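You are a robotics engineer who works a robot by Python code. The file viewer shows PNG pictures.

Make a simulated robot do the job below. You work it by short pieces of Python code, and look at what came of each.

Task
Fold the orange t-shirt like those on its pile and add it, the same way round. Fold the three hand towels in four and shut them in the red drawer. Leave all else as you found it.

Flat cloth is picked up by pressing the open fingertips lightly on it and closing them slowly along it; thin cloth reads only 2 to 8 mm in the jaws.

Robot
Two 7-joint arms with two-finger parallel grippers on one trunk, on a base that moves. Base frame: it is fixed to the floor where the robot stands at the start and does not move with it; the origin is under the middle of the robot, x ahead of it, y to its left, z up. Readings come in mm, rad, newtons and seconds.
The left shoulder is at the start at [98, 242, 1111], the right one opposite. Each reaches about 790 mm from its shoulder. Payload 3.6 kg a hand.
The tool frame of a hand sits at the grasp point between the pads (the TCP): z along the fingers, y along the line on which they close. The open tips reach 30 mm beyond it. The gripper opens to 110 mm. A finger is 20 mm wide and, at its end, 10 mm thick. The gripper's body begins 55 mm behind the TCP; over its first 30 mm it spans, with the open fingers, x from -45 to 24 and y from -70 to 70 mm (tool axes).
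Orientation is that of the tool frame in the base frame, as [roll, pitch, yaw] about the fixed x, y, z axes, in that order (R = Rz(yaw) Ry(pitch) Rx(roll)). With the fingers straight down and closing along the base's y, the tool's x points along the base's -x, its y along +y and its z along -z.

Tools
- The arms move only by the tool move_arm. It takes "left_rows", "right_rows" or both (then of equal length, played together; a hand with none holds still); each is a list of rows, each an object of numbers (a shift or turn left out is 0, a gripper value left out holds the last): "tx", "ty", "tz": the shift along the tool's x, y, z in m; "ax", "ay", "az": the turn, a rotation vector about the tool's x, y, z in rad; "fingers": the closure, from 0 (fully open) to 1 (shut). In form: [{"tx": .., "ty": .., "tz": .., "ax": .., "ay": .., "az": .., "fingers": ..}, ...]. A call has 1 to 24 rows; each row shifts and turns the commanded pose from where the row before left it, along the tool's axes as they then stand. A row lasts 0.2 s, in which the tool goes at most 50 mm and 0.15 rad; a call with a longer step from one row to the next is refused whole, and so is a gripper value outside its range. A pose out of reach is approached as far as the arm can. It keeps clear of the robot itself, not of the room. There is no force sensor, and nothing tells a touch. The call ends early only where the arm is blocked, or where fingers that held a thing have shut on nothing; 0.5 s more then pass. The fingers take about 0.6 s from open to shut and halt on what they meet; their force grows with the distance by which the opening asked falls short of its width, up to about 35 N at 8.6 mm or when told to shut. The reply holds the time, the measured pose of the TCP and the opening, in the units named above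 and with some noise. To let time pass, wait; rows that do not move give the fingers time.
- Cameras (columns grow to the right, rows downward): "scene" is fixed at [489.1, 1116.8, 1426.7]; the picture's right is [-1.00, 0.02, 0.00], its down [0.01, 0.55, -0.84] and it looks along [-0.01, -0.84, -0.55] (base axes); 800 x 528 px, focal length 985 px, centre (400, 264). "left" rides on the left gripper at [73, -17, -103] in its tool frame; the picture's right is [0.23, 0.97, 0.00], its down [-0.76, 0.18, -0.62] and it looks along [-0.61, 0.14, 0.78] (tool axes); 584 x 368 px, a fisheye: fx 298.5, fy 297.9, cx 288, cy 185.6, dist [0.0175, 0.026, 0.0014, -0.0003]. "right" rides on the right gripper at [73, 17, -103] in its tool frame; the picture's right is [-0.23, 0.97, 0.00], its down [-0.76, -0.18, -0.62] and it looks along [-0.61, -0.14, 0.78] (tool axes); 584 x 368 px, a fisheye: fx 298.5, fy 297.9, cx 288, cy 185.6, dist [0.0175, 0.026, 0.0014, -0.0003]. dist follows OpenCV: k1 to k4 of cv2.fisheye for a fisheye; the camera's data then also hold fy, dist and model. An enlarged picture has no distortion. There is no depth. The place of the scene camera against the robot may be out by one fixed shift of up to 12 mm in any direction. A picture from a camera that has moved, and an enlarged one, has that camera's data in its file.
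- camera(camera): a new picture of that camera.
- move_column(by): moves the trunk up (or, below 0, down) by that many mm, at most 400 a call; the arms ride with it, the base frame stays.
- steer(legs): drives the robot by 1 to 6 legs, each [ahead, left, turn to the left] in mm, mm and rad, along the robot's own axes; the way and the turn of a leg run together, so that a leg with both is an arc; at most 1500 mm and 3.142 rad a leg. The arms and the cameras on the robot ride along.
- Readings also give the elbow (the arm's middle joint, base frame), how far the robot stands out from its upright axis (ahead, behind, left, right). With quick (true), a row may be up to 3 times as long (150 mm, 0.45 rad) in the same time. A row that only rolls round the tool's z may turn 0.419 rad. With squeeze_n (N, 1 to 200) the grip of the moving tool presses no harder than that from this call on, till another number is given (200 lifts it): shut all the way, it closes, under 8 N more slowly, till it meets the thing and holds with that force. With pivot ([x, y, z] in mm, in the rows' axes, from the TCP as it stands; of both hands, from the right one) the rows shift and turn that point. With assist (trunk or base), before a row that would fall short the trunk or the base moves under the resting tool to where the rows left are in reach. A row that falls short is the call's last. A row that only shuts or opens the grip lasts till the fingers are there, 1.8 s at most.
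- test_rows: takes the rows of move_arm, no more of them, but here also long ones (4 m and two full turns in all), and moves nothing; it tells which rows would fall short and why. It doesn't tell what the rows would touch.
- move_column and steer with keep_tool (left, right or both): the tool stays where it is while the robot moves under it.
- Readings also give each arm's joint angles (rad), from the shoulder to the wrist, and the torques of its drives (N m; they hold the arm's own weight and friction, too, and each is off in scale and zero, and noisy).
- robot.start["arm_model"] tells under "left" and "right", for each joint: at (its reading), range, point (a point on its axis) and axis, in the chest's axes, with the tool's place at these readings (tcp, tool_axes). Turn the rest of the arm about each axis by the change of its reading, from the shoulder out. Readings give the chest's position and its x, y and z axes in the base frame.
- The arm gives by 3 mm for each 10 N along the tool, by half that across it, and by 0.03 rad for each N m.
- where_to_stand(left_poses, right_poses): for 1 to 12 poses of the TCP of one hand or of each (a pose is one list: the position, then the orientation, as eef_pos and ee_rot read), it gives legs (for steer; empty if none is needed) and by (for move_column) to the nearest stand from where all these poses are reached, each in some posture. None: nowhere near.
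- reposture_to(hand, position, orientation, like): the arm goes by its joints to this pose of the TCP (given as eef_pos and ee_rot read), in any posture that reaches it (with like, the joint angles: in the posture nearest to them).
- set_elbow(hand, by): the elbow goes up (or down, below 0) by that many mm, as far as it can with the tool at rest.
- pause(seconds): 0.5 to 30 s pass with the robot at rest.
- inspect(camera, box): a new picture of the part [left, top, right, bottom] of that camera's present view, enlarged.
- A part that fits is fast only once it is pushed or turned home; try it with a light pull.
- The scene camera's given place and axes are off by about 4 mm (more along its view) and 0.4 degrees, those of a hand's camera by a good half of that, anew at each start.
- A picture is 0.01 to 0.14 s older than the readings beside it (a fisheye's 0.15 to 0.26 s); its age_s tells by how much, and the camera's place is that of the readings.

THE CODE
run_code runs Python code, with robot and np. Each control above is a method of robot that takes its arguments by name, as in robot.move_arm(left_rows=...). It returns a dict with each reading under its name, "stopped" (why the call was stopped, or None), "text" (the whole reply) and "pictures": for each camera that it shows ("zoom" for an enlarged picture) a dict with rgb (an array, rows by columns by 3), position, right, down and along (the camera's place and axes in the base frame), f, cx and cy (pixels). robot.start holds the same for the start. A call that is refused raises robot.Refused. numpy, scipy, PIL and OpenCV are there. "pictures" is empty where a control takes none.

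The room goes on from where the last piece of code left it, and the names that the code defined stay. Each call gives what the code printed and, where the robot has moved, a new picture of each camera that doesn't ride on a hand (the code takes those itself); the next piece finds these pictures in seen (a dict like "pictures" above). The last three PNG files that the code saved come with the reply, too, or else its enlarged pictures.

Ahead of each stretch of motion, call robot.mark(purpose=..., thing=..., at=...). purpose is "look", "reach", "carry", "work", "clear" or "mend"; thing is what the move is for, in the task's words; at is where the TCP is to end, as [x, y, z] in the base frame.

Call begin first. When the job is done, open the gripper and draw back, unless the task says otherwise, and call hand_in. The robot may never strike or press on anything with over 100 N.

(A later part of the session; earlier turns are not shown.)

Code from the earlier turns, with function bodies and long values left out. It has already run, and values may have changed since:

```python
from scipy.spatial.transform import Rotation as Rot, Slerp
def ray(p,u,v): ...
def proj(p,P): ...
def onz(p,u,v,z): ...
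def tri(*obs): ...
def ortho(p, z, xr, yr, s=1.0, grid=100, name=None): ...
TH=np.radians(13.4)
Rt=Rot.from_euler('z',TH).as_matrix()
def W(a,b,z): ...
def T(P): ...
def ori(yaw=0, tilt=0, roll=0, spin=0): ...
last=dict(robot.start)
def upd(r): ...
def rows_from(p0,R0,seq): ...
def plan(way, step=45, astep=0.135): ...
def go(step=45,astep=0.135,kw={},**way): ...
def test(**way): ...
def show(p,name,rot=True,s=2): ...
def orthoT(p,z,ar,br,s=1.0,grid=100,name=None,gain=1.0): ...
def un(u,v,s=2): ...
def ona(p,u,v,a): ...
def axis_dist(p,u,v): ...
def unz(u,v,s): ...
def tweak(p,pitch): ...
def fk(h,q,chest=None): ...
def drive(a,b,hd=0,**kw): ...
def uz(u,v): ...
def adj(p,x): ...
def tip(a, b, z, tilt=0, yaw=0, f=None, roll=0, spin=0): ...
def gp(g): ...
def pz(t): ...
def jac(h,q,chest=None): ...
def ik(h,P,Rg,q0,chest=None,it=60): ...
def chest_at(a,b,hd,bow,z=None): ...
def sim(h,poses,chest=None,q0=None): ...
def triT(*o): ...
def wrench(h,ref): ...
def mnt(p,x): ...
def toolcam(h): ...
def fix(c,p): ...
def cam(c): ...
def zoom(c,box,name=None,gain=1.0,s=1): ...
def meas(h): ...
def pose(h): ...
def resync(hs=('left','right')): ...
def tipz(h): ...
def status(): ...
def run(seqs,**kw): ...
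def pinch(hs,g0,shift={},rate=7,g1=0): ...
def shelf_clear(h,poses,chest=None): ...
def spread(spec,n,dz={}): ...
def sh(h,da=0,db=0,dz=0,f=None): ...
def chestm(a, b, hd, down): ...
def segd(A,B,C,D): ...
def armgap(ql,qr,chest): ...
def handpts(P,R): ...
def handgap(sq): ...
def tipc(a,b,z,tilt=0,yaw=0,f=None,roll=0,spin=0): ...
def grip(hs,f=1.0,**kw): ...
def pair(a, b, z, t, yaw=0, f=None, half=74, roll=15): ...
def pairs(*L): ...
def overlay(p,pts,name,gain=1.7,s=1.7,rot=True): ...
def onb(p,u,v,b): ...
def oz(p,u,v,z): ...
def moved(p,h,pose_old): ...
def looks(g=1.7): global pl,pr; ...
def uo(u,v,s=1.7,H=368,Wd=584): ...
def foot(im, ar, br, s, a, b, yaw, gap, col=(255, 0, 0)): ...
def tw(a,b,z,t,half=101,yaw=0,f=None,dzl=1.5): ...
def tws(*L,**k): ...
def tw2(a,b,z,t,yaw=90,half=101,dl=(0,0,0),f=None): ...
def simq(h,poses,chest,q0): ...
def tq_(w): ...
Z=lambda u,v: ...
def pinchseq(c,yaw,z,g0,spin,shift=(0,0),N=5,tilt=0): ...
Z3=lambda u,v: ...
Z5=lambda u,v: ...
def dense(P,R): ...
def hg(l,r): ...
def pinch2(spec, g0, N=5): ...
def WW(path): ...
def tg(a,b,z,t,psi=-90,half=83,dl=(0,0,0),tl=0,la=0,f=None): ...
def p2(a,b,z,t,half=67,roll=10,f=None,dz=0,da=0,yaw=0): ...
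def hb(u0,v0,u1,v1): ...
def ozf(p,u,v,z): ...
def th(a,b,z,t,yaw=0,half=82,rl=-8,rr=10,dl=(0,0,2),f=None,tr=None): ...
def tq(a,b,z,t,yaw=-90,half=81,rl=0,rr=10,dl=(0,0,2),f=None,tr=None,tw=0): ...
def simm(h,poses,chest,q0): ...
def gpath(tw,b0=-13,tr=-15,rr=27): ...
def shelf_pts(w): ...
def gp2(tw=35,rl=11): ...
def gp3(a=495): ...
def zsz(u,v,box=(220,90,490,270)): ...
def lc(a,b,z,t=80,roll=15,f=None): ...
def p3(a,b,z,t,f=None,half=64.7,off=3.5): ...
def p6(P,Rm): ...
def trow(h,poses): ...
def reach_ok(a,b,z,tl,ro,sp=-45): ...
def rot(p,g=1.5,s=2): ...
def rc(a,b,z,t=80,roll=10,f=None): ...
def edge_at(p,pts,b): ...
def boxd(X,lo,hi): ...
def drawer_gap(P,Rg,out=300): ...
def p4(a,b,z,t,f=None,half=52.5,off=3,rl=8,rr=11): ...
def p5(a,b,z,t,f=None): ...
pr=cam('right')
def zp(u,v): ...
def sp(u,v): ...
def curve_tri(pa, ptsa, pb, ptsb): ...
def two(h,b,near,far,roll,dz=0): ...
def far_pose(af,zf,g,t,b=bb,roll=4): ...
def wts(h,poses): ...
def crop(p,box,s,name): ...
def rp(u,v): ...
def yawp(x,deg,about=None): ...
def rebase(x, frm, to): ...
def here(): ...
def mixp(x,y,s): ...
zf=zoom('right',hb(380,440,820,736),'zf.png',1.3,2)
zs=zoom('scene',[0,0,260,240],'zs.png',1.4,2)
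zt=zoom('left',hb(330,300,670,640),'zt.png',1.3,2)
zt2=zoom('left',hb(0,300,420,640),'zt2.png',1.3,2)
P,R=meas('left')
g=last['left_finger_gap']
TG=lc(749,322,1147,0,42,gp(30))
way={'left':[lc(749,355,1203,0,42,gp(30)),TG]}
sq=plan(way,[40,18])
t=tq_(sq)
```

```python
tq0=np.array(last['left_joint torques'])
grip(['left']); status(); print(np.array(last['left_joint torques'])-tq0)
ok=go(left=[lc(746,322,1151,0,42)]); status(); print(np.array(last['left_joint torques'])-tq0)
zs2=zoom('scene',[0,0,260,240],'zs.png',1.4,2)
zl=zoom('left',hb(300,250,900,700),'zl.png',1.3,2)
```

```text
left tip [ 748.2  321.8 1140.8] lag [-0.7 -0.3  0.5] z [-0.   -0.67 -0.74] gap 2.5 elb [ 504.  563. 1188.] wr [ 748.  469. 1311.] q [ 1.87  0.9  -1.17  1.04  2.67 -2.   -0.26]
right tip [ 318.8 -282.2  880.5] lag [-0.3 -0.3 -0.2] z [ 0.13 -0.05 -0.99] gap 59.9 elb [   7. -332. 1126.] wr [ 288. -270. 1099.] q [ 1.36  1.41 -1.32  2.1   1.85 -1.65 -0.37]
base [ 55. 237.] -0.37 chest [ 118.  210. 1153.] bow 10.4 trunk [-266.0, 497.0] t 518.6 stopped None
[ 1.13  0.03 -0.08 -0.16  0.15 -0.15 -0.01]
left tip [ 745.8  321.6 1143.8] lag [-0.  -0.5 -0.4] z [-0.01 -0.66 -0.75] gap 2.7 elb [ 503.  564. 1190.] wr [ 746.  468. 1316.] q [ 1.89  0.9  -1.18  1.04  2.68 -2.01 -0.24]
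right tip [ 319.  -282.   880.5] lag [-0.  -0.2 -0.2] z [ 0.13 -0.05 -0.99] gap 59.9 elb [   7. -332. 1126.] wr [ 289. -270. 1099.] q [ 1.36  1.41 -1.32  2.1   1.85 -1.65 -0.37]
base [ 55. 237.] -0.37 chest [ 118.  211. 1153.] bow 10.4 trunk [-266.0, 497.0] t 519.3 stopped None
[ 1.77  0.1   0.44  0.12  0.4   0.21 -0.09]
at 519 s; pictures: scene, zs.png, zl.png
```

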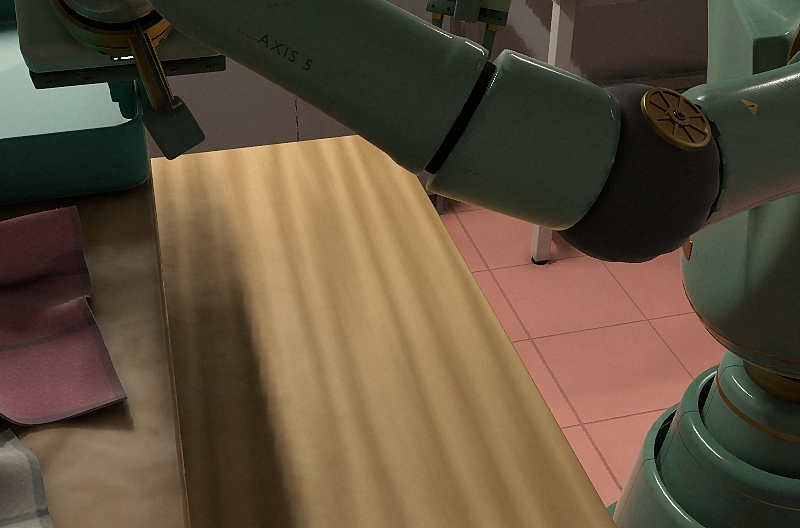

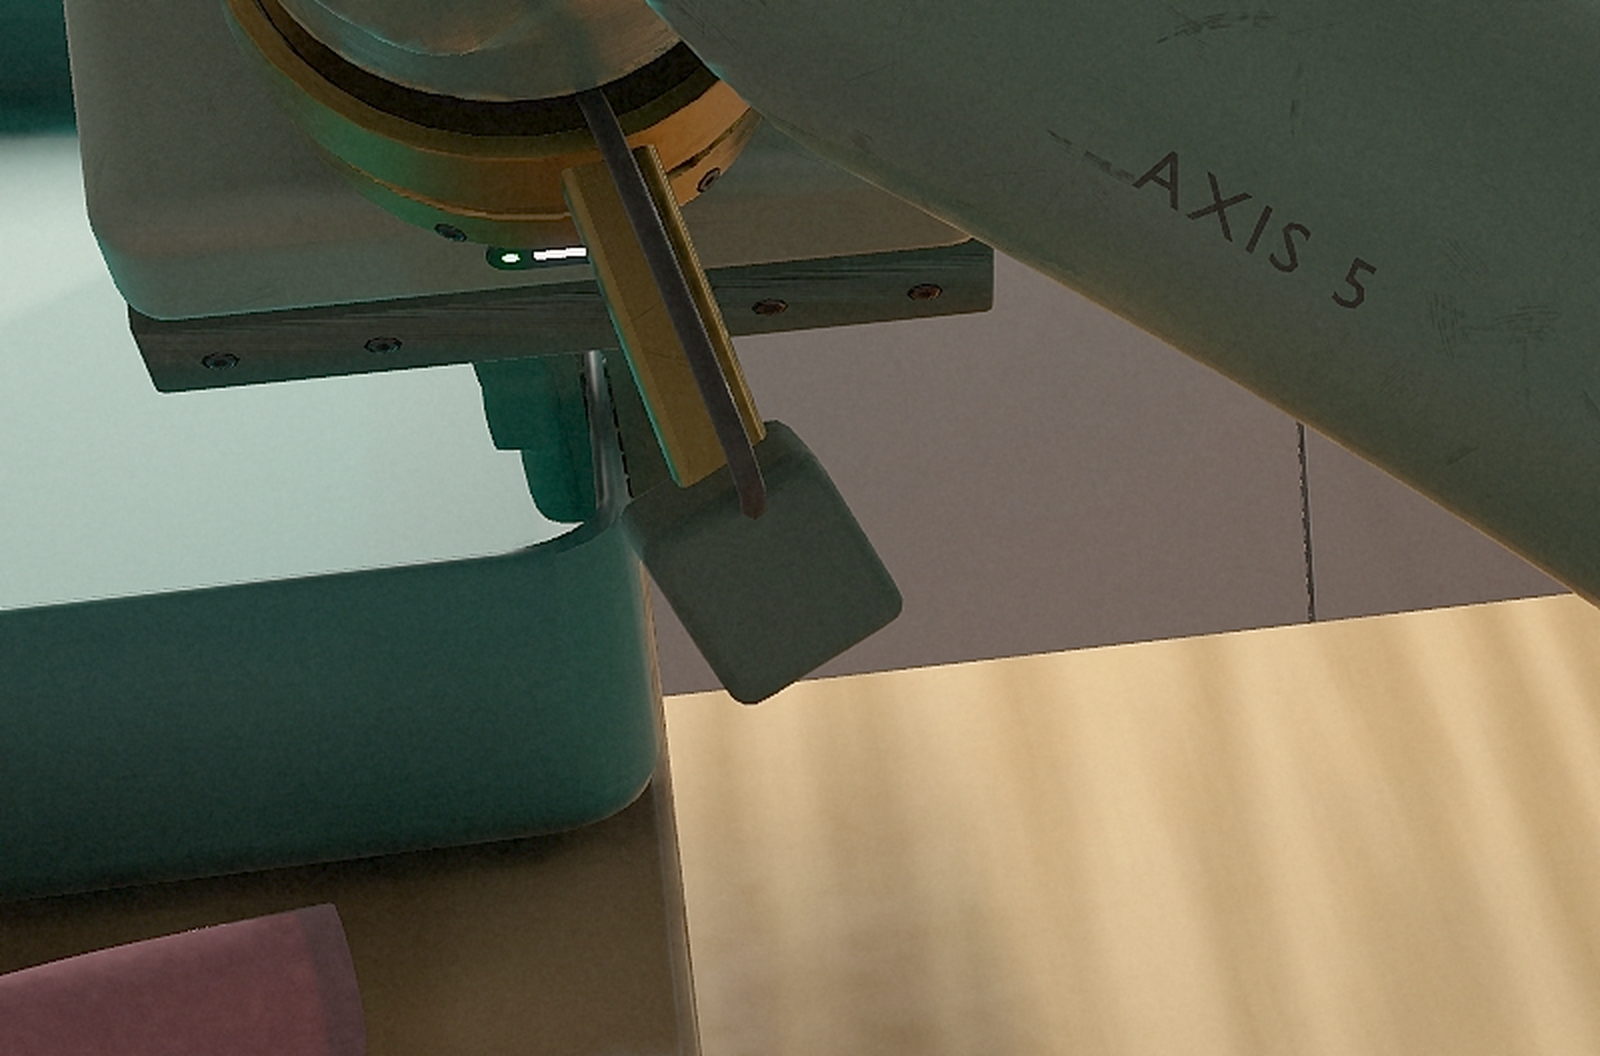

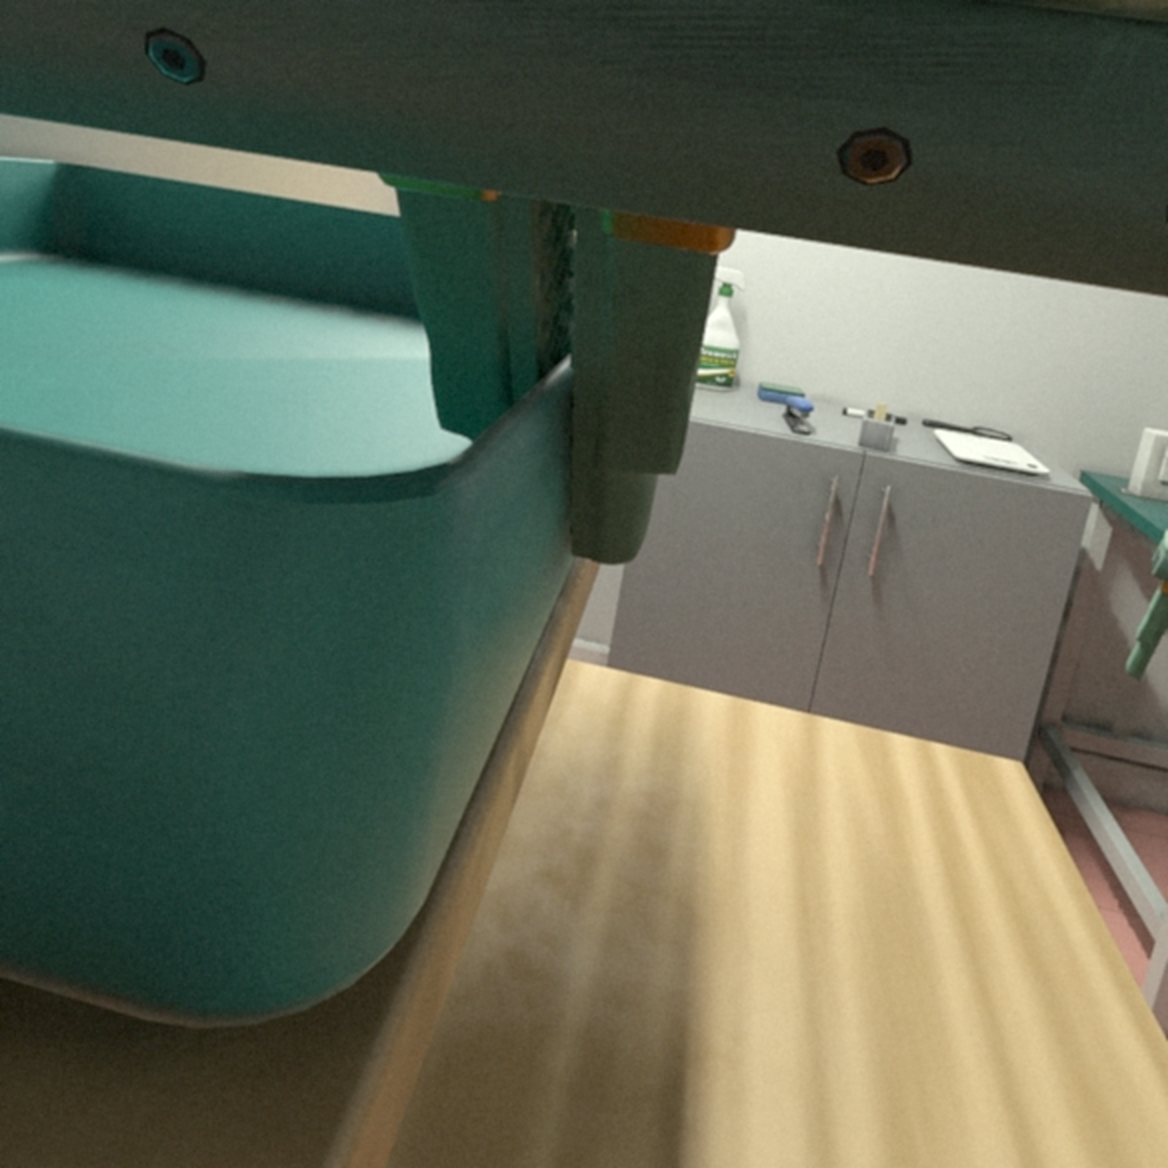

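```python
BT=here(); print(BT)
way={'left':[lc(738,322,1178,0,42),lc(660,322,1182,0,42)]}
robot.mark(purpose='mend',thing='teal tray, as a dustpan for the fallen grey hand towel',at=[float(x) for x in way['left'][-1][0]])
ok=go(step=[16,28],**way); status(); print(np.array(last['left_joint torques'])-tq0)
looks(1.3)
```

```text
(np.float64(54.83240194141672), np.float64(236.63488267230366), np.float64(-21.192226013779198))
left tip [ 660.2  321.4 1175.2] lag [ 0.3 -0.7 -0.1] z [-0.   -0.67 -0.75] gap 2.7 elb [ 468.  621. 1193.] wr [ 661.  468. 1347.] q [ 1.97  1.11 -1.21  1.49  2.74 -1.91 -0.02]
right tip [ 319.2 -282.3  880.3] lag [ 0.2 -0.5 -0.4] z [ 0.13 -0.05 -0.99] gap 59.9 elb [   7. -332. 1125.] wr [ 289. -270. 1098.] q [ 1.36  1.41 -1.32  2.1   1.85 -1.65 -0.36]
base [ 55. 237.] -0.37 chest [ 119.  210. 1152.] bow 10.5 trunk [-266.0, 497.0] t 520.8 stopped None
[-1.28 -0.8   1.65 -1.85  0.19  0.2  -0.15]
at 521 s; pictures: scene, l.png, r.png
```

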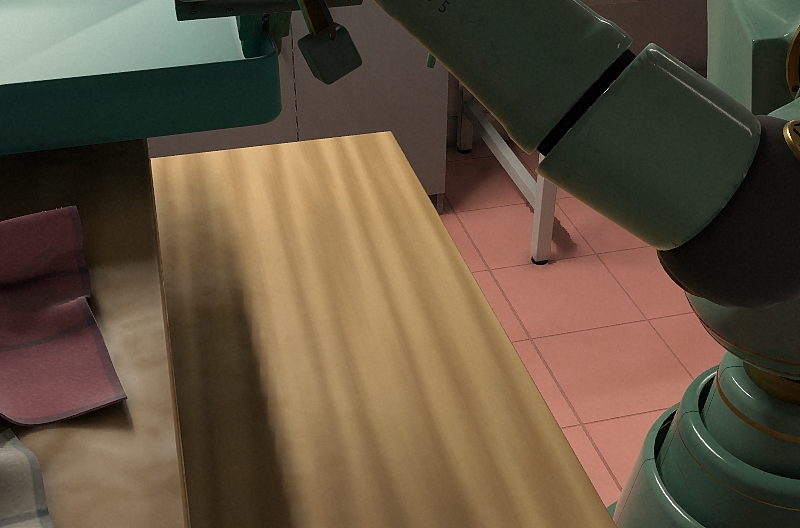

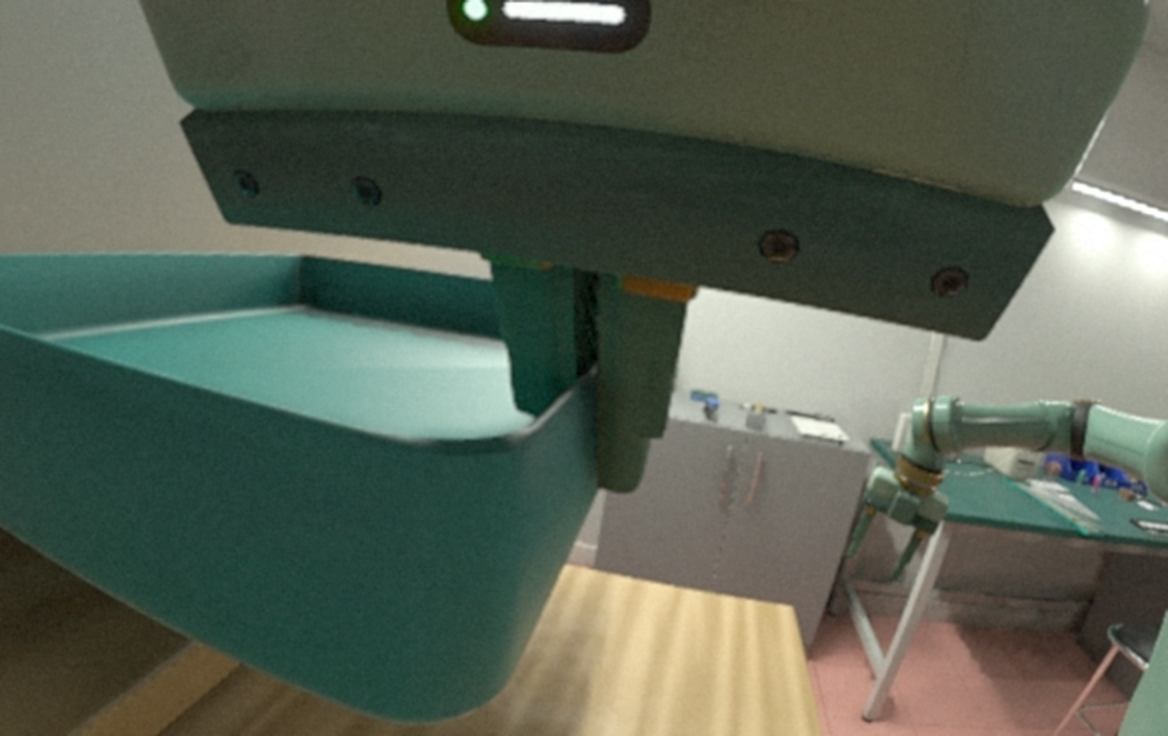

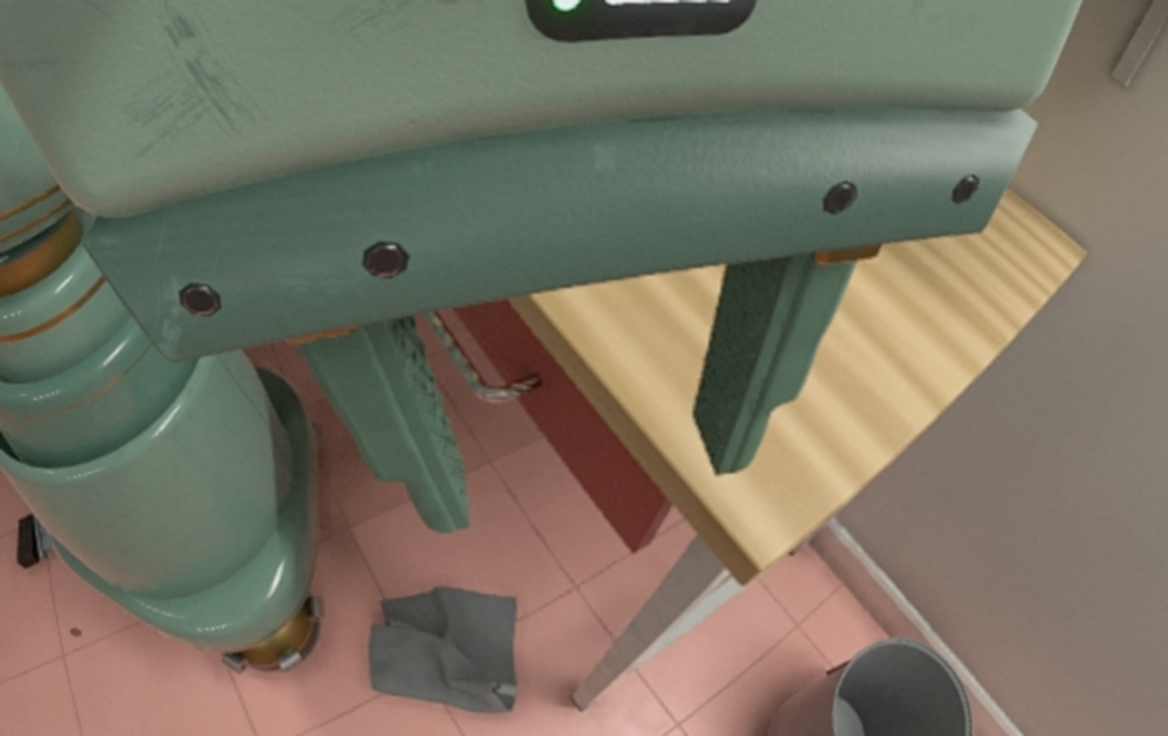

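```python
TRA=dict(a0=747.5,a1=1003,b0=87,b1=420,z0=1133,z1=1175)
def tray_local(d=TRA):
    pts=[(a,b,z) for a in np.linspace(d['a0'],d['a1'],9) for b in np.linspace(d['b0'],d['b1'],11) for z in (d['z0'],d['z1'])]
    return (np.array(pts)@Rt.T-TG[0])@TG[1]
TL=tray_local()
FURN=dict(table=((406,-326,753),(1005,1200,777)),drawer=((410,-258,645),(830,126,753)),handle=((366,-142,688),(412,12,704)),shelf=((744,-400,1105),(1005,1200,1133)),leg=((421,-300,0),(451,-270,753)),bar=((451,-300,100),(1000,-270,230)))
def clear_(x,tray=True):
    X=dense(x[0],x[1]); 
    if tray: X=np.vstack([X,x[0]+TL@x[1].T])
    X=X@Rt
    return {k:round(boxd(X,*v)) for k,v in FURN.items()},round(X[:,2].min())
SD=36.0; GL=np.array([436.,-285.])
pv=np.array([np.cos(np.radians(SD)),np.sin(np.radians(SD))]); yv=np.array([-pv[1],pv[0]])
def XY(x,y): return GL+x*pv+y*yv
def toXY(q): d=np.array(q[:2])-GL; return np.array([d@pv,d@yv]+list(q[2:])).round(0)
def scoop(y,z=0,back=0,x=0,yaw=0,side=0,f=None):
    # lip's rim centre (outer face) at (x,y,z); back: degrees the tray leans back from upright
    lip=W((TRA['a0']+TRA['a1'])/2,TRA['b0'],TRA['z1'])
    Q=Rt@Rot.from_euler('z',SD+yaw,degrees=True).as_matrix()@Rot.from_euler('y',side,degrees=True).as_matrix()@Rot.from_euler('x',90-back,degrees=True).as_matrix()@Rt.T
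    return (W(*XY(x,y),z)+Q@(TG[0]-lip),Q@TG[1],f)
B2=(*XY(-450,-130),SD); print(B2)
CAR=lc(530,335,1182,0,42)
qc=sim('left',[CAR])
c2=rebase(CAR,here(),B2); print(clear_(c2))
print('high'); Lp=[scoop(330,960,60,-30,8),scoop(400,780,25,-10),scoop(420,500,5)]
q3=sim('left',Lp,chestm(*B2,266),qc); print([clear_(x) for x in Lp])
print('low'); Lq=[scoop(420,234,5),scoop(410,5),scoop(250,0),scoop(120,0),scoop(25,0),scoop(25,100,20),scoop(25,250,45)]
q4=sim('left',Lq,chestm(*B2,0),q3); print([clear_(x) for x in Lq])
```

```text
(np.float64(148.35443532929514), np.float64(-654.675572800356), 36.0)
left [ 530.  355. 1204.] err 0 worst 0 q [ 2.02  1.4  -1.16  2.03  2.8  -1.77  0.17] elb [ 403.  683. 1180.] wr [ 530.  482. 1345.] d 367.0
({'table': 391, 'drawer': 415, 'handle': 464, 'shelf': 93, 'leg': 415, 'bar': 938}, 1168)
high
left [ -28.   38. 1083.] err 0 worst 39 q [ 1.04  1.95 -0.83  1.33  2.77 -2.2  -1.13] elb [-149. -205. 1228.] wr [ -56.   66. 1268.] d 508.0
left [  24.   50. 1009.] err 0 worst 0 q [ 1.13  1.91 -1.03  1.88  1.89 -1.79 -0.96] elb [-150. -199. 1209.] wr [  68.  -10. 1184.] d 402.0
left [ 71.   3. 754.] err 0 worst 0 q [ 0.85  1.41 -1.48  1.85  1.03 -1.66 -0.19] elb [ -63. -135. 1090.] wr [ 147. -102.  893.] d 408.0
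[({'table': 184, 'drawer': 206, 'handle': 238, 'shelf': 458, 'leg': 372, 'bar': 778}, 924), ({'table': 110, 'drawer': 117, 'handle': 141, 'shelf': 518, 'leg': 380, 'bar': 678}, 762), ({'table': 127, 'drawer': 126, 'handle': 155, 'shelf': 542, 'leg': 328, 'bar': 497}, 496)]
low
left [ 71.   3. 488.] err 0 worst 0 q [ 0.86  1.6  -1.45  2.08  0.84 -1.56 -0.  ] elb [-21. -93. 862.] wr [ 147. -102.  627.] d 355.0
left [ 90. -23. 260.] err 0 worst 0 q [ 0.75  0.86 -1.57  1.14  0.59 -1.36  0.09] elb [  77. -140.  661.] wr [ 172. -137.  387.] d 536.0
left [ 184. -152.  255.] err 0 worst 0 q [ 0.71  0.62 -1.49  1.28  0.72 -1.85  0.33] elb [ 114. -187.  615.] wr [ 267. -267.  382.] d 516.0
left [ 260. -258.  255.] err 0 worst 0 q [ 0.67  0.32 -1.43  1.18  0.8  -2.13  0.48] elb [ 165. -257.  580.] wr [ 343. -372.  382.] d 531.0
left [ 316. -334.  255.] err 0 worst 0 q [ 0.68  0.04 -1.42  0.94  0.8  -2.19  0.52] elb [ 219. -325.  573.] wr [ 399. -449.  382.] d 561.0
left [ 265. -264.  338.] err 0 worst 0 q [ 0.63  0.65 -1.3   1.86  0.92 -2.15  0.44] elb [  95. -189.  617.] wr [ 317. -336.  505.] d 407.0
left [ 211. -190.  426.] err 0 worst 0 q [ 0.63  1.33 -1.2   2.26  0.94 -1.29 -0.06] elb [  1. -96. 781.] wr [ 217. -198.  616.] d 310.0
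[({'table': 228, 'drawer': 159, 'handle': 208, 'shelf': 714, 'leg': 324, 'bar': 417}, 230), ({'table': 429, 'drawer': 327, 'handle': 373, 'shelf': 887, 'leg': 288, 'bar': 319}, 5), ({'table': 409, 'drawer': 312, 'handle': 333, 'shelf': 848, 'leg': 135, 'bar': 174}, 0), ({'table': 380, 'drawer': 280, 'handle': 327, 'shelf': 820, 'leg': 41, 'bar': 95}, 0), ({'table': 368, 'drawer': 272, 'handle': 354, 'shelf': 803, 'leg': 5, 'bar': 24}, 0), ({'table': 313, 'drawer': 212, 'handle': 251, 'shelf': 749, 'leg': 5, 'bar': 24}, 86), ({'table': 245, 'drawer': 160, 'handle': 176, 'shelf': 715, 'leg': 5, 'bar': 31}, 220)]
at 521 s; pictures: none, as the robot has not moved
```

```python
def route(pts,**kw):
    x,y,h0=last['robot x, y, heading']; p=np.array([x,y]); legs=[]
    for a,b,hd in pts:
        q=W(a,b,0)[:2]; dt=TH+np.radians(hd)-h0; c=h0+dt/2
        v=np.array([[np.cos(c),np.sin(c)],[-np.sin(c),np.cos(c)]])@(q-p)/np.sinc(dt/2/np.pi)
        legs.append([float(v[0]),float(v[1]),float(dt)]); p=q; h0+=dt
    r=upd(robot.steer(legs=legs,**kw)); resync(); return r
sq=plan({'left':[CAR]},40); t=tq_(sq); print(t); assert 'every row' in t
robot.mark(purpose='mend',thing='teal tray, as a dustpan for the fallen grey hand towel',at=[float(x) for x in rebase(CAR,here(),B2)[0]])
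ok=run(sq)
assert ok
route([(-105,80,-8),(-70,-400,18),B2]); status()
looks(1.3)
```

```text
every row is in reach
left tip [ 319.4 -200.4 1175. ] lag [0. 0. 0.] z [ 0.57 -0.34 -0.74] gap 2.7 elb [ -43. -131. 1179.] wr [ 193. -125. 1346.] q [ 1.99  1.4  -1.12  2.03  2.8  -1.78  0.18]
right tip [ 741.4 -697.6  880.8] lag [0. 0. 0.] z [ 0.11  0.09 -0.99] gap 59.9 elb [ 624. -991. 1125.] wr [ 716. -717. 1099.] q [ 1.36  1.41 -1.32  2.1   1.85 -1.65 -0.36]
base [ 161. -659.] 0.659 chest [ 216. -618. 1152.] bow 10.5 trunk [-265.0, 498.0] t 528.9 stopped None
at 529 s; pictures: scene, l.png, r.png
```

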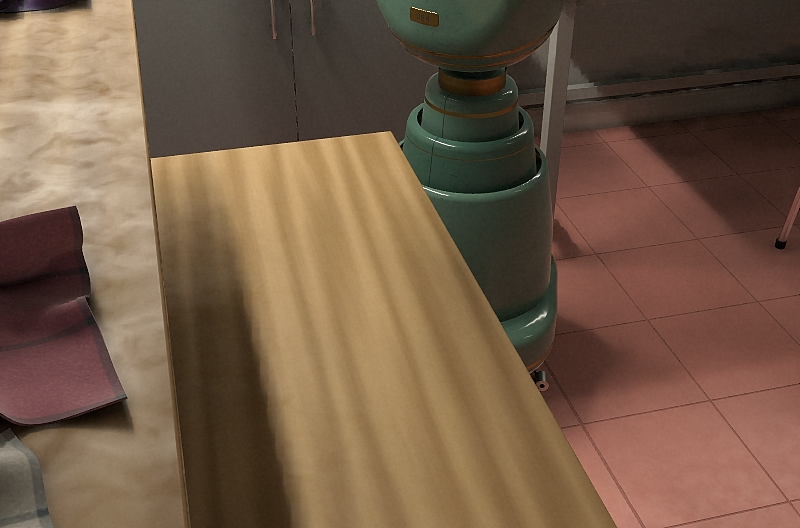

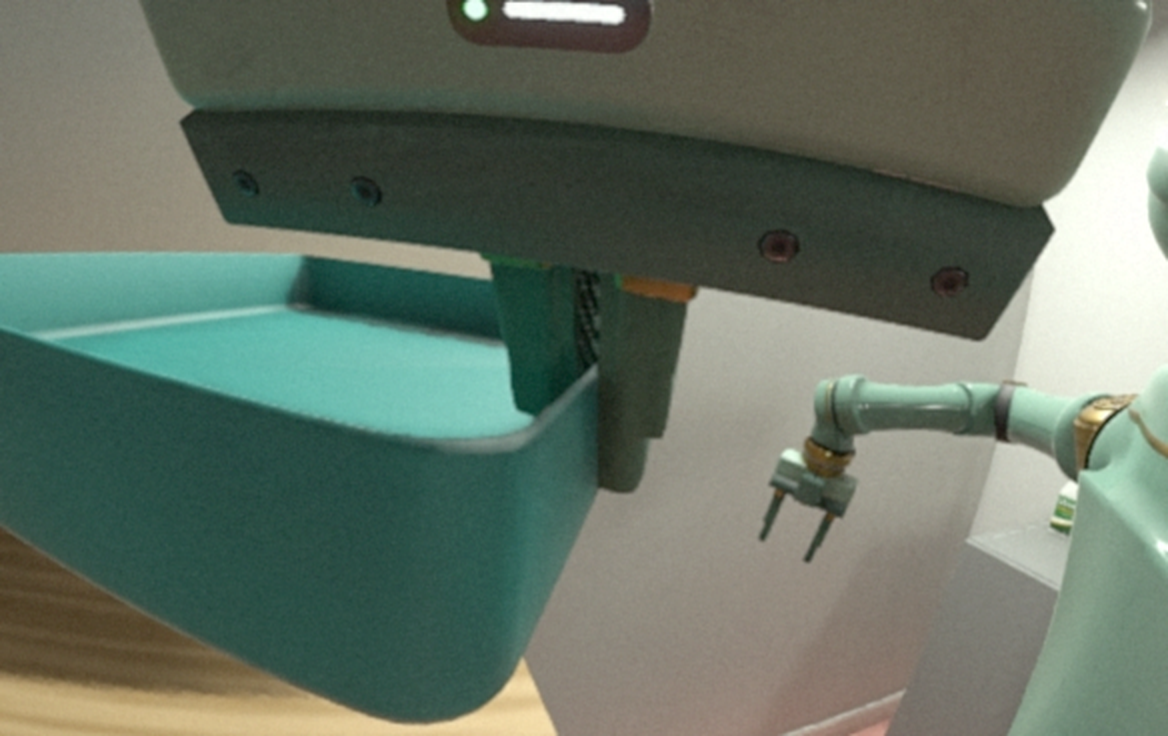

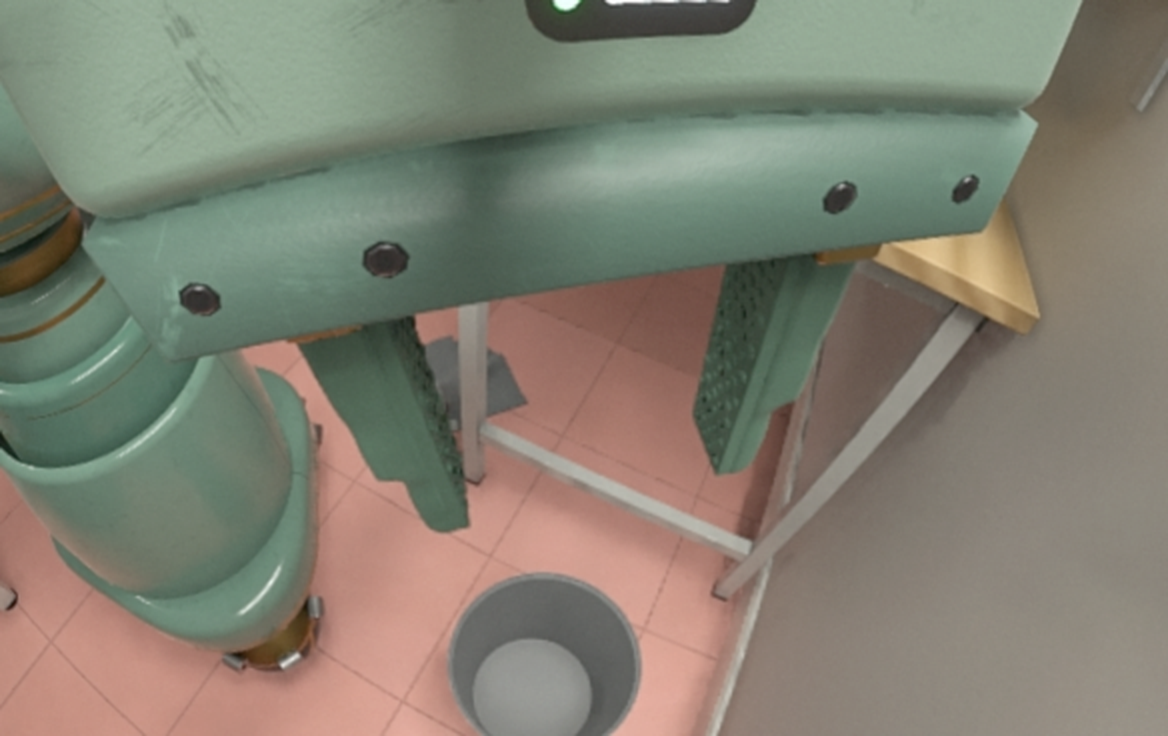

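```python
zg=zoom('right',hb(400,320,600,520),'zg.png',1.3,2)
print('bin bottom',oz(pr,*un(532,695),0),'rim',[(oz(pr,*un(450,665),z),oz(pr,*un(640,665),z),oz(pr,*un(545,574),z)) for z in (250,300)])
print('bar',onb(pr,*un(492,432),-285),onb(pr,*un(730,545),-285))
```

```text
bin bottom [ 731. -612.    0.] rim [(array([ 631., -666.,  250.]), array([ 843., -558.,  250.]), array([ 680., -498.,  250.])), (array([ 640., -673.,  300.]), array([ 837., -572.,  300.]), array([ 685., -516.,  300.]))]
bar [ 481. -285.  167.] [ 918. -285.  151.]
at 529 s; pictures: zg.png
```

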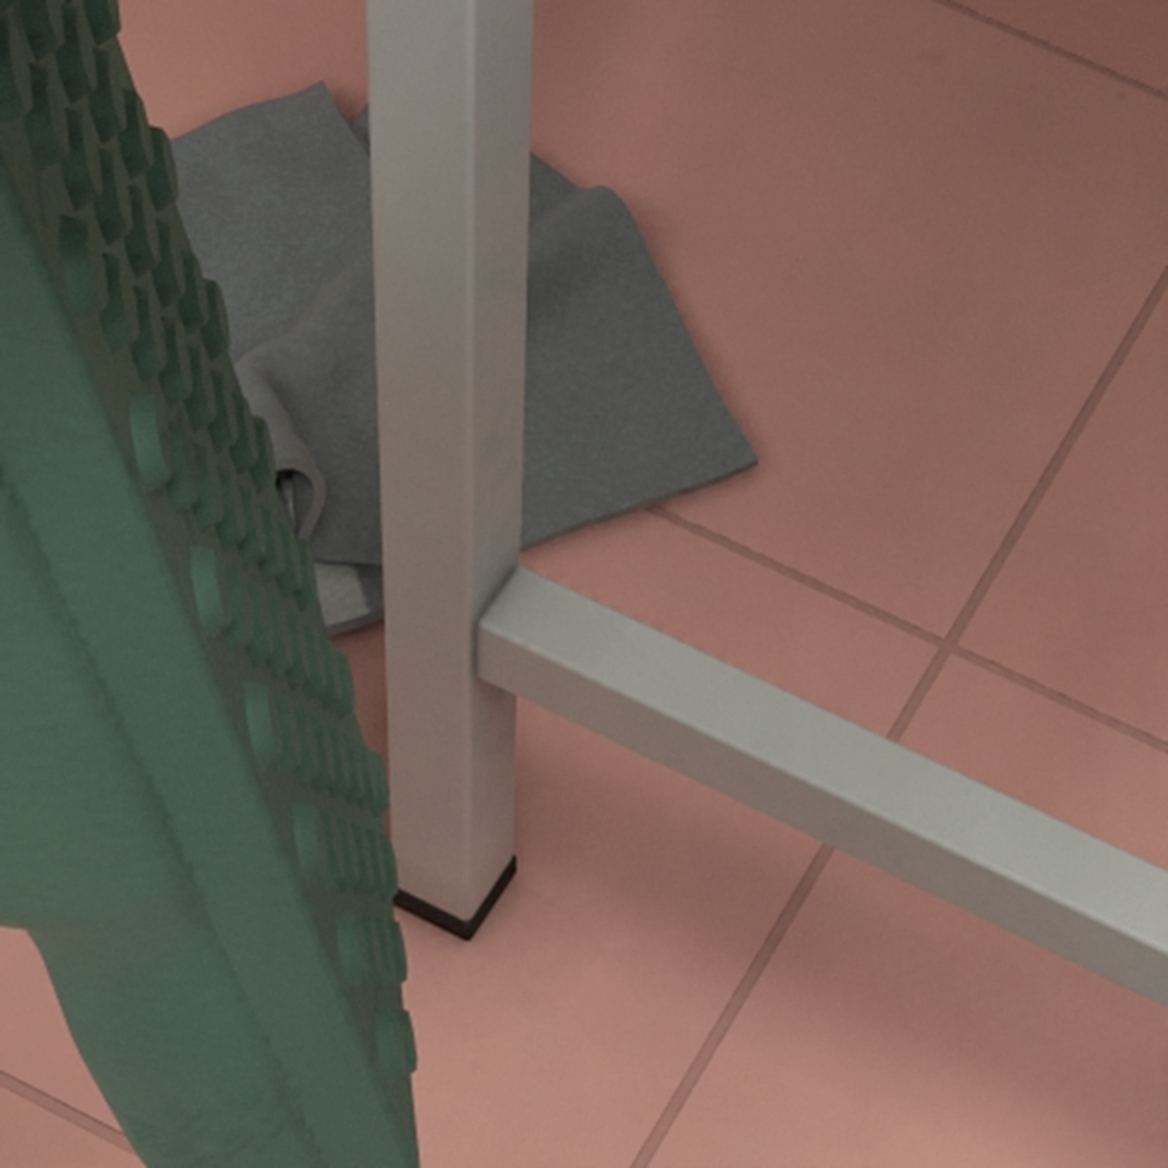

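```python
print('foot',oz(zg,*zp(468,940),0),oz(zg,*zp(515,870),0),oz(zg,*zp(397,905),0))
print('towel corner',oz(zg,*zp(757,463),2),'flap corner',oz(zg,*zp(323,84),8), triT((zg,*zp(757,463)),(zf,*zp(632,604))))
def rxy(x,y,z,t=0,roll=0,f=None,yaw=0):
    a,b=XY(x,y); return tipc(a,b,z,t,yaw=SD+yaw,roll=roll,spin=-90,f=f)
Lp=[scoop(150,1130,85,10,14),scoop(310,1000,58,-10,6),scoop(400,800,25,-10),scoop(425,480,4)]
print(toXY(T(meas('left')[0]+meas('left')[1]@((W(875,87,1175)-TG[0])@TG[1]))))
sim('left',Lp); print([clear_(x) for x in Lp])
print(trow('left',Lp))
Ro=rxy(-40,-330,730,0,12,gp(70))
sim('right',[Ro]); print(trow('right',[Ro]))
```

```text
foot [ 460. -310.    0.] [ 460. -279.    0.] [ 432. -310.    0.]
towel corner [450. -86.   2.] flap corner [208.  -8.   8.] (array([444.3, -71.8, -17.3]), [0.9, 0.9])
[ 164.  -30. 1209.]
left [  80.  -91. 1147.] err 82 worst 82 q [ 1.52  1.95 -0.99  1.91  2.86 -1.96 -0.63] elb [-169. -232. 1185.] wr [  31.  -46. 1280.] d 395.0
left [   5.   38. 1130.] err 3 worst 72 q [ 0.77  1.9  -0.42  1.29  2.86 -2.39 -0.97] elb [-122. -196. 1238.] wr [ -16.   62. 1317.] d 515.0
left [  24.   50. 1029.] err 0 worst 0 q [ 1.16  1.89 -0.97  1.85  1.95 -1.88 -0.98] elb [-145. -207. 1203.] wr [  68.  -10. 1204.] d 409.0
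left [ 70.   4. 734.] err 0 worst 0 q [ 0.85  1.36 -1.51  1.78  0.96 -1.62 -0.21] elb [ -53. -142. 1075.] wr [ 148. -103.  871.] d 422.0
[({'table': 311, 'drawer': 335, 'handle': 384, 'shelf': 306, 'leg': 358, 'bar': 871}, 1088), ({'table': 204, 'drawer': 228, 'handle': 268, 'shelf': 417, 'leg': 376, 'bar': 805}, 964), ({'table': 112, 'drawer': 123, 'handle': 153, 'shelf': 513, 'leg': 382, 'bar': 694}, 782), ({'table': 128, 'drawer': 128, 'handle': 158, 'shelf': 552, 'leg': 325, 'bar': 490}, 477)]
left hand would fall short: row 1, 2, 3 (row 1: joint 5 at its end (1 is at the shoulder); short by 218.0 mm and 0.175 rad; another posture of the arm reaches the last pose; with assist the robot looks for a place from which the rows are in reach)
right [ 601. -581.  759.] err 0 worst 0 q [ 1.09  0.97 -1.48  2.02  1.51 -1.35 -0.08] elb [ 653. -889. 1027.] wr [ 624. -612.  945.] d 368.0
every row is in reach
at 529 s; pictures: scene
```

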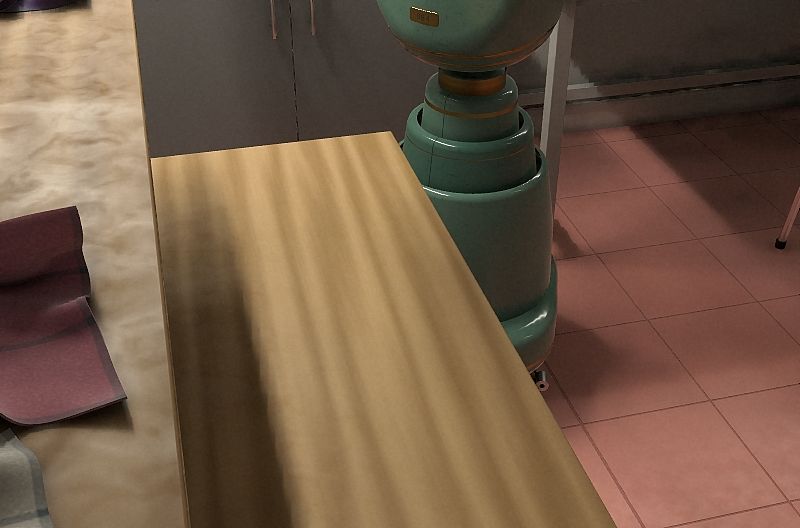

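```python
GL=np.array([442.,-291.])
Lp=[scoop(95,1020,52,130,18),scoop(290,860,22,35,8),scoop(405,730,8,-8),scoop(425,480,4)]
sim('left',Lp)
Ro=rxy(-30,-335,735,0,12,gp(70)); R0_=meas('right')+(None,)
sq=plan({'left':Lp,'right':[mixp(R0_,Ro,s) for s in (0.25,0.5,0.75,1)]},45,0.13); print(len(sq['left']))
print([min(clear_(x)[0].values()) for x in sq['left']])
print(trow('left',Lp)); print(tq_({h:sq[h][:24] for h in sq}))
```

```text
left [ 252. -120. 1173.] err 11 worst 12 q [ 2.96  1.16 -2.34  1.89  2.85 -2.16  0.08] elb [ -33. -152. 1274.] wr [ 242. -113. 1355.] d 399.0
left [ 139.  -51. 1094.] err 12 worst 12 q [ 2.96  1.44 -2.46  2.09  2.75 -2.86  0.32] elb [ -72. -147. 1195.] wr [ 207. -107. 1262.] d 351.0
left [ 71.  -9. 982.] err 0 worst 15 q [ 2.52  1.85 -2.29  2.24  1.78 -2.56 -0.3 ] elb [-131. -194. 1089.] wr [ 143. -108. 1127.] d 314.0
left [ 76.  -2. 734.] err 0 worst 0 q [ 1.7   1.22 -2.55  1.8   1.04 -1.46 -0.01] elb [   1. -114. 1117.] wr [ 154. -109.  871.] d 419.0
21
[104, 112, 124, 142, 167, 197, 177, 147, 119, 93, 79, 62, 62, 82, 108, 110, 111, 114, 117, 120, 122]
left hand would fall short: row 1, 2, 3 (row 1: joint 5 at its end (1 is at the shoulder); short by 65.0 mm and 0.471 rad; another posture of the arm reaches the last pose; with assist the robot looks for a place from which the rows are in reach)
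left hand would fall short: row 3, 4 (row 3: joint 5 at its end (1 is at the shoulder); short by 13.0 mm and 0.122 rad; another posture of the arm reaches the last pose;
at 529 s; pictures: scene
```

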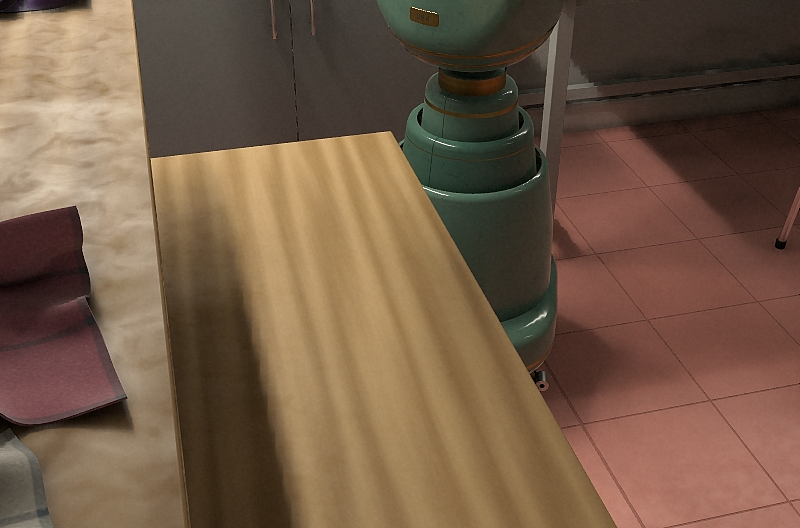

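```python
Lp=[scoop(70,1020,86,115,18),scoop(270,870,62,20,6),scoop(390,690,30,-20),scoop(425,480,4)]
sim('left',Lp)
sq=plan({'left':Lp,'right':[mixp(R0_,Ro,s) for s in (0.25,0.5,0.75,1)]},45,0.13); print(len(sq['left']))
print([min(clear_(x)[0].values()) for x in sq['left']])
print(trow('left',Lp)); print(tq_({h:sq[h][:24] for h in sq}))
```

```text
left [ 214. -119. 1032.] err 0 worst 0 q [ 1.71  1.77 -1.42  2.02  2.67 -1.58 -0.61] elb [-134. -189. 1154.] wr [ 119.  -50. 1182.] d 368.0
left [ 53.  24. 985.] err 0 worst 0 q [ 1.67  1.76 -1.44  1.51  2.51 -2.04 -1.04] elb [-131. -186. 1154.] wr [  22.   58. 1169.] d 478.0
left [ 17.  46. 908.] err 0 worst 0 q [ 1.62  1.83 -1.66  1.8   1.71 -1.61 -1.08] elb [-148. -203. 1152.] wr [  51.   -2. 1089.] d 419.0
left [ 76.  -2. 734.] err 0 worst 0 q [ 1.32  1.32 -2.07  1.8   1.01 -1.58 -0.11] elb [ -31. -128. 1093.] wr [ 154. -109.  871.] d 419.0
20
[109, 125, 142, 165, 195, 171, 142, 114, 85, 61, 47, 48, 64, 77, 101, 110, 118, 123, 126, 122]
every row is in reach
every row is in reach
at 529 s; pictures: scene
```

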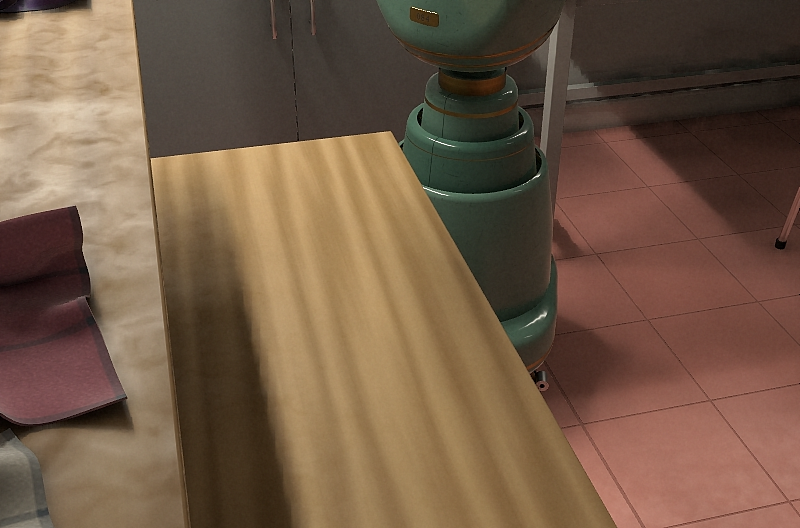

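```python
Lp=[scoop(80,1020,86,110,18),scoop(295,880,62,10,6),scoop(400,690,30,-20),scoop(425,480,4)]
sq=plan({'left':Lp,'right':[mixp(R0_,Ro,s) for s in (0.25,0.5,0.75,1)]},45,0.13)
print(len(sq['left']),min(min(clear_(x)[0].values()) for x in sq['left']))
t=tq_(sq); print(t); assert 'every row' in t
robot.mark(purpose='mend',thing='grey hand towel on the floor',at=[float(x) for x in scoop(425,215,4)[0]])
ok=run(sq); status(); assert ok
r=upd(robot.move_column(by=float(last['trunk travel left (down, up)'][0]))); resync(); status()
looks(1.4)
```

```text
21 65
every row is in reach
left tip [ 64.7  14.8 706.5] lag [0.7 0.3 0.9] z [-0.41  0.56 -0.72] gap 2.7 elb [ -29. -128. 1095.] wr [ 154. -109.  872.] q [ 1.33  1.32 -2.08  1.8   1.01 -1.57 -0.1 ]
right tip [ 616.5 -580.7  732.8] lag [ 1.8 -0.9 -0.1] z [-0.12  0.17 -0.98] gap 70.0 elb [ 652. -896. 1031.] wr [ 643. -617.  951.] q [ 1.09  0.99 -1.44  1.99  1.55 -1.37 -0.15]
base [ 161. -659.] 0.658 chest [ 216. -618. 1153.] bow 10.4 trunk [-265.0, 498.0] t 534.2 stopped None
left tip [ 64.9  15.1 442.5] lag [0. 0. 0.] z [-0.41  0.56 -0.72] gap 2.7 elb [ -4. -88. 849.] wr [ 154. -109.  608.] q [ 0.84  1.57 -1.44  2.07  0.76 -1.58  0.06]
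right tip [ 616.3 -581.   468.8] lag [0. 0. 0.] z [-0.12  0.17 -0.98] gap 70.0 elb [ 702. -895.  748.] wr [ 643. -618.  686.] q [ 1.01  1.16 -1.19  2.38  1.32 -1.46  0.06]
base [ 160. -659.] 0.658 chest [ 311. -544.  887.] bow 31.1 trunk [0.0, 763.0] t 538.1 stopped None
at 538 s; pictures: scene, l.png, r.png
```

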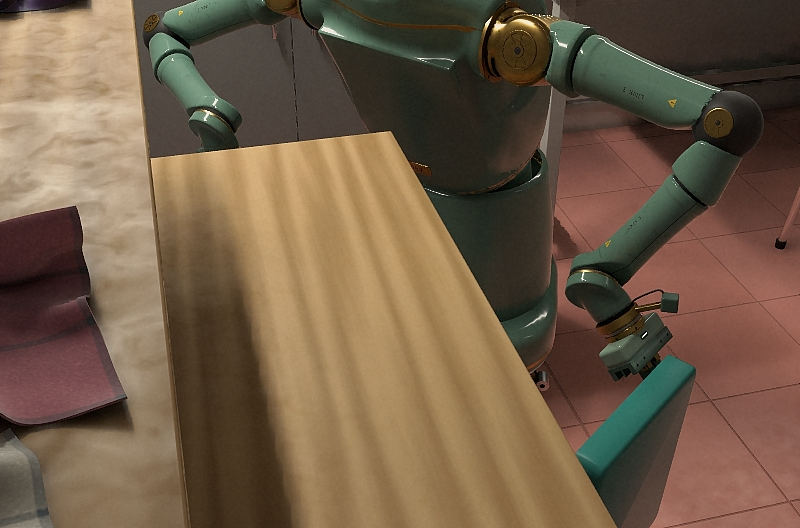

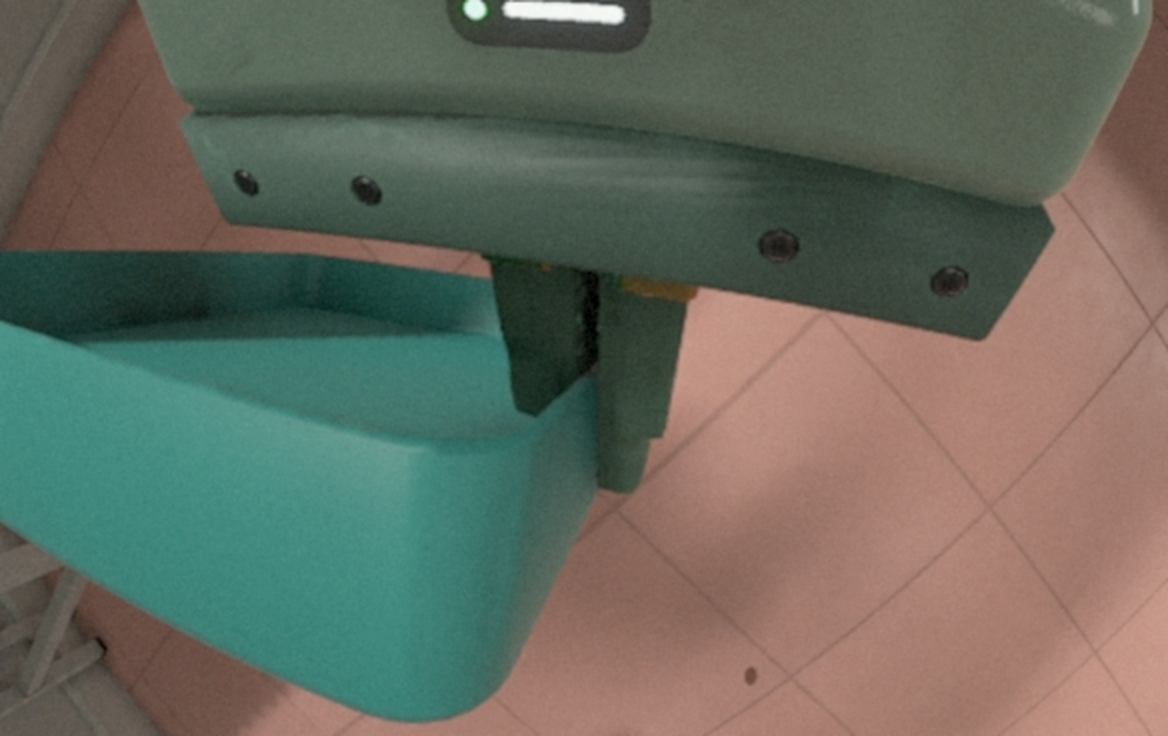

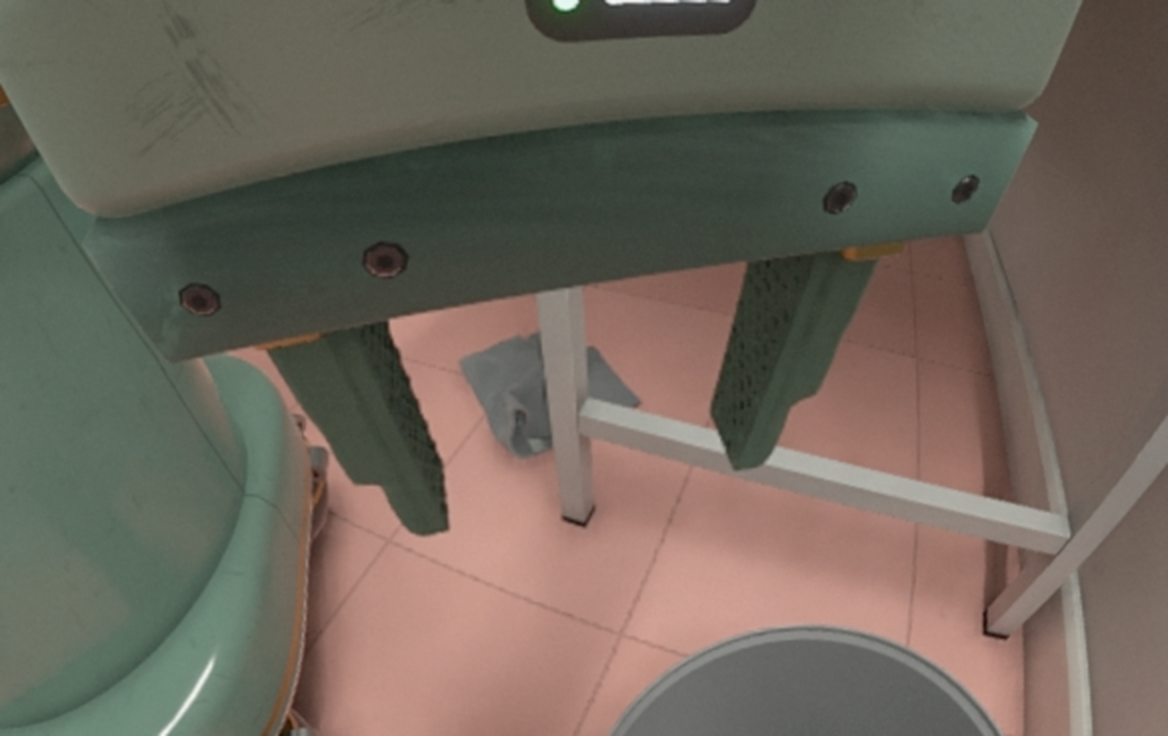

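```python
way={'left':[scoop(425,30,0)],'right':[rxy(-40,-320,430,0,18)]}
sq=plan(way,40); t=tq_(sq); print(t); assert 'every row' in t
robot.mark(purpose='mend',thing='grey hand towel on the floor',at=[float(x) for x in scoop(425,0,0)[0]])
ok=run(sq); status()
looks(1.4)
zr=zoom('right',hb(420,290,700,570),'zr.png',1.4,2)
```

```text
every row is in reach
left tip [ 73.3   1.1 257.2] lag [-0.2 -0.2 -0.4] z [-0.44  0.6  -0.67] gap 2.7 elb [  67. -124.  683.] wr [ 170. -131.  412.] q [ 0.77  0.97 -1.52  1.31  0.56 -1.42  0.11]
right tip [ 598.  -573.4  426.8] lag [ 0.2  0.  -0.1] z [-0.18  0.25 -0.95] gap 70.0 elb [ 688. -899.  731.] wr [ 638. -628.  640.] q [ 0.89  1.12 -1.2   2.27  1.17 -1.22 -0.09]
base [ 160. -659.] 0.658 chest [ 311. -544.  888.] bow 31.0 trunk [0.0, 763.0] t 539.5 stopped None
at 539 s; pictures: scene, l.png, r.png, zr.png
```

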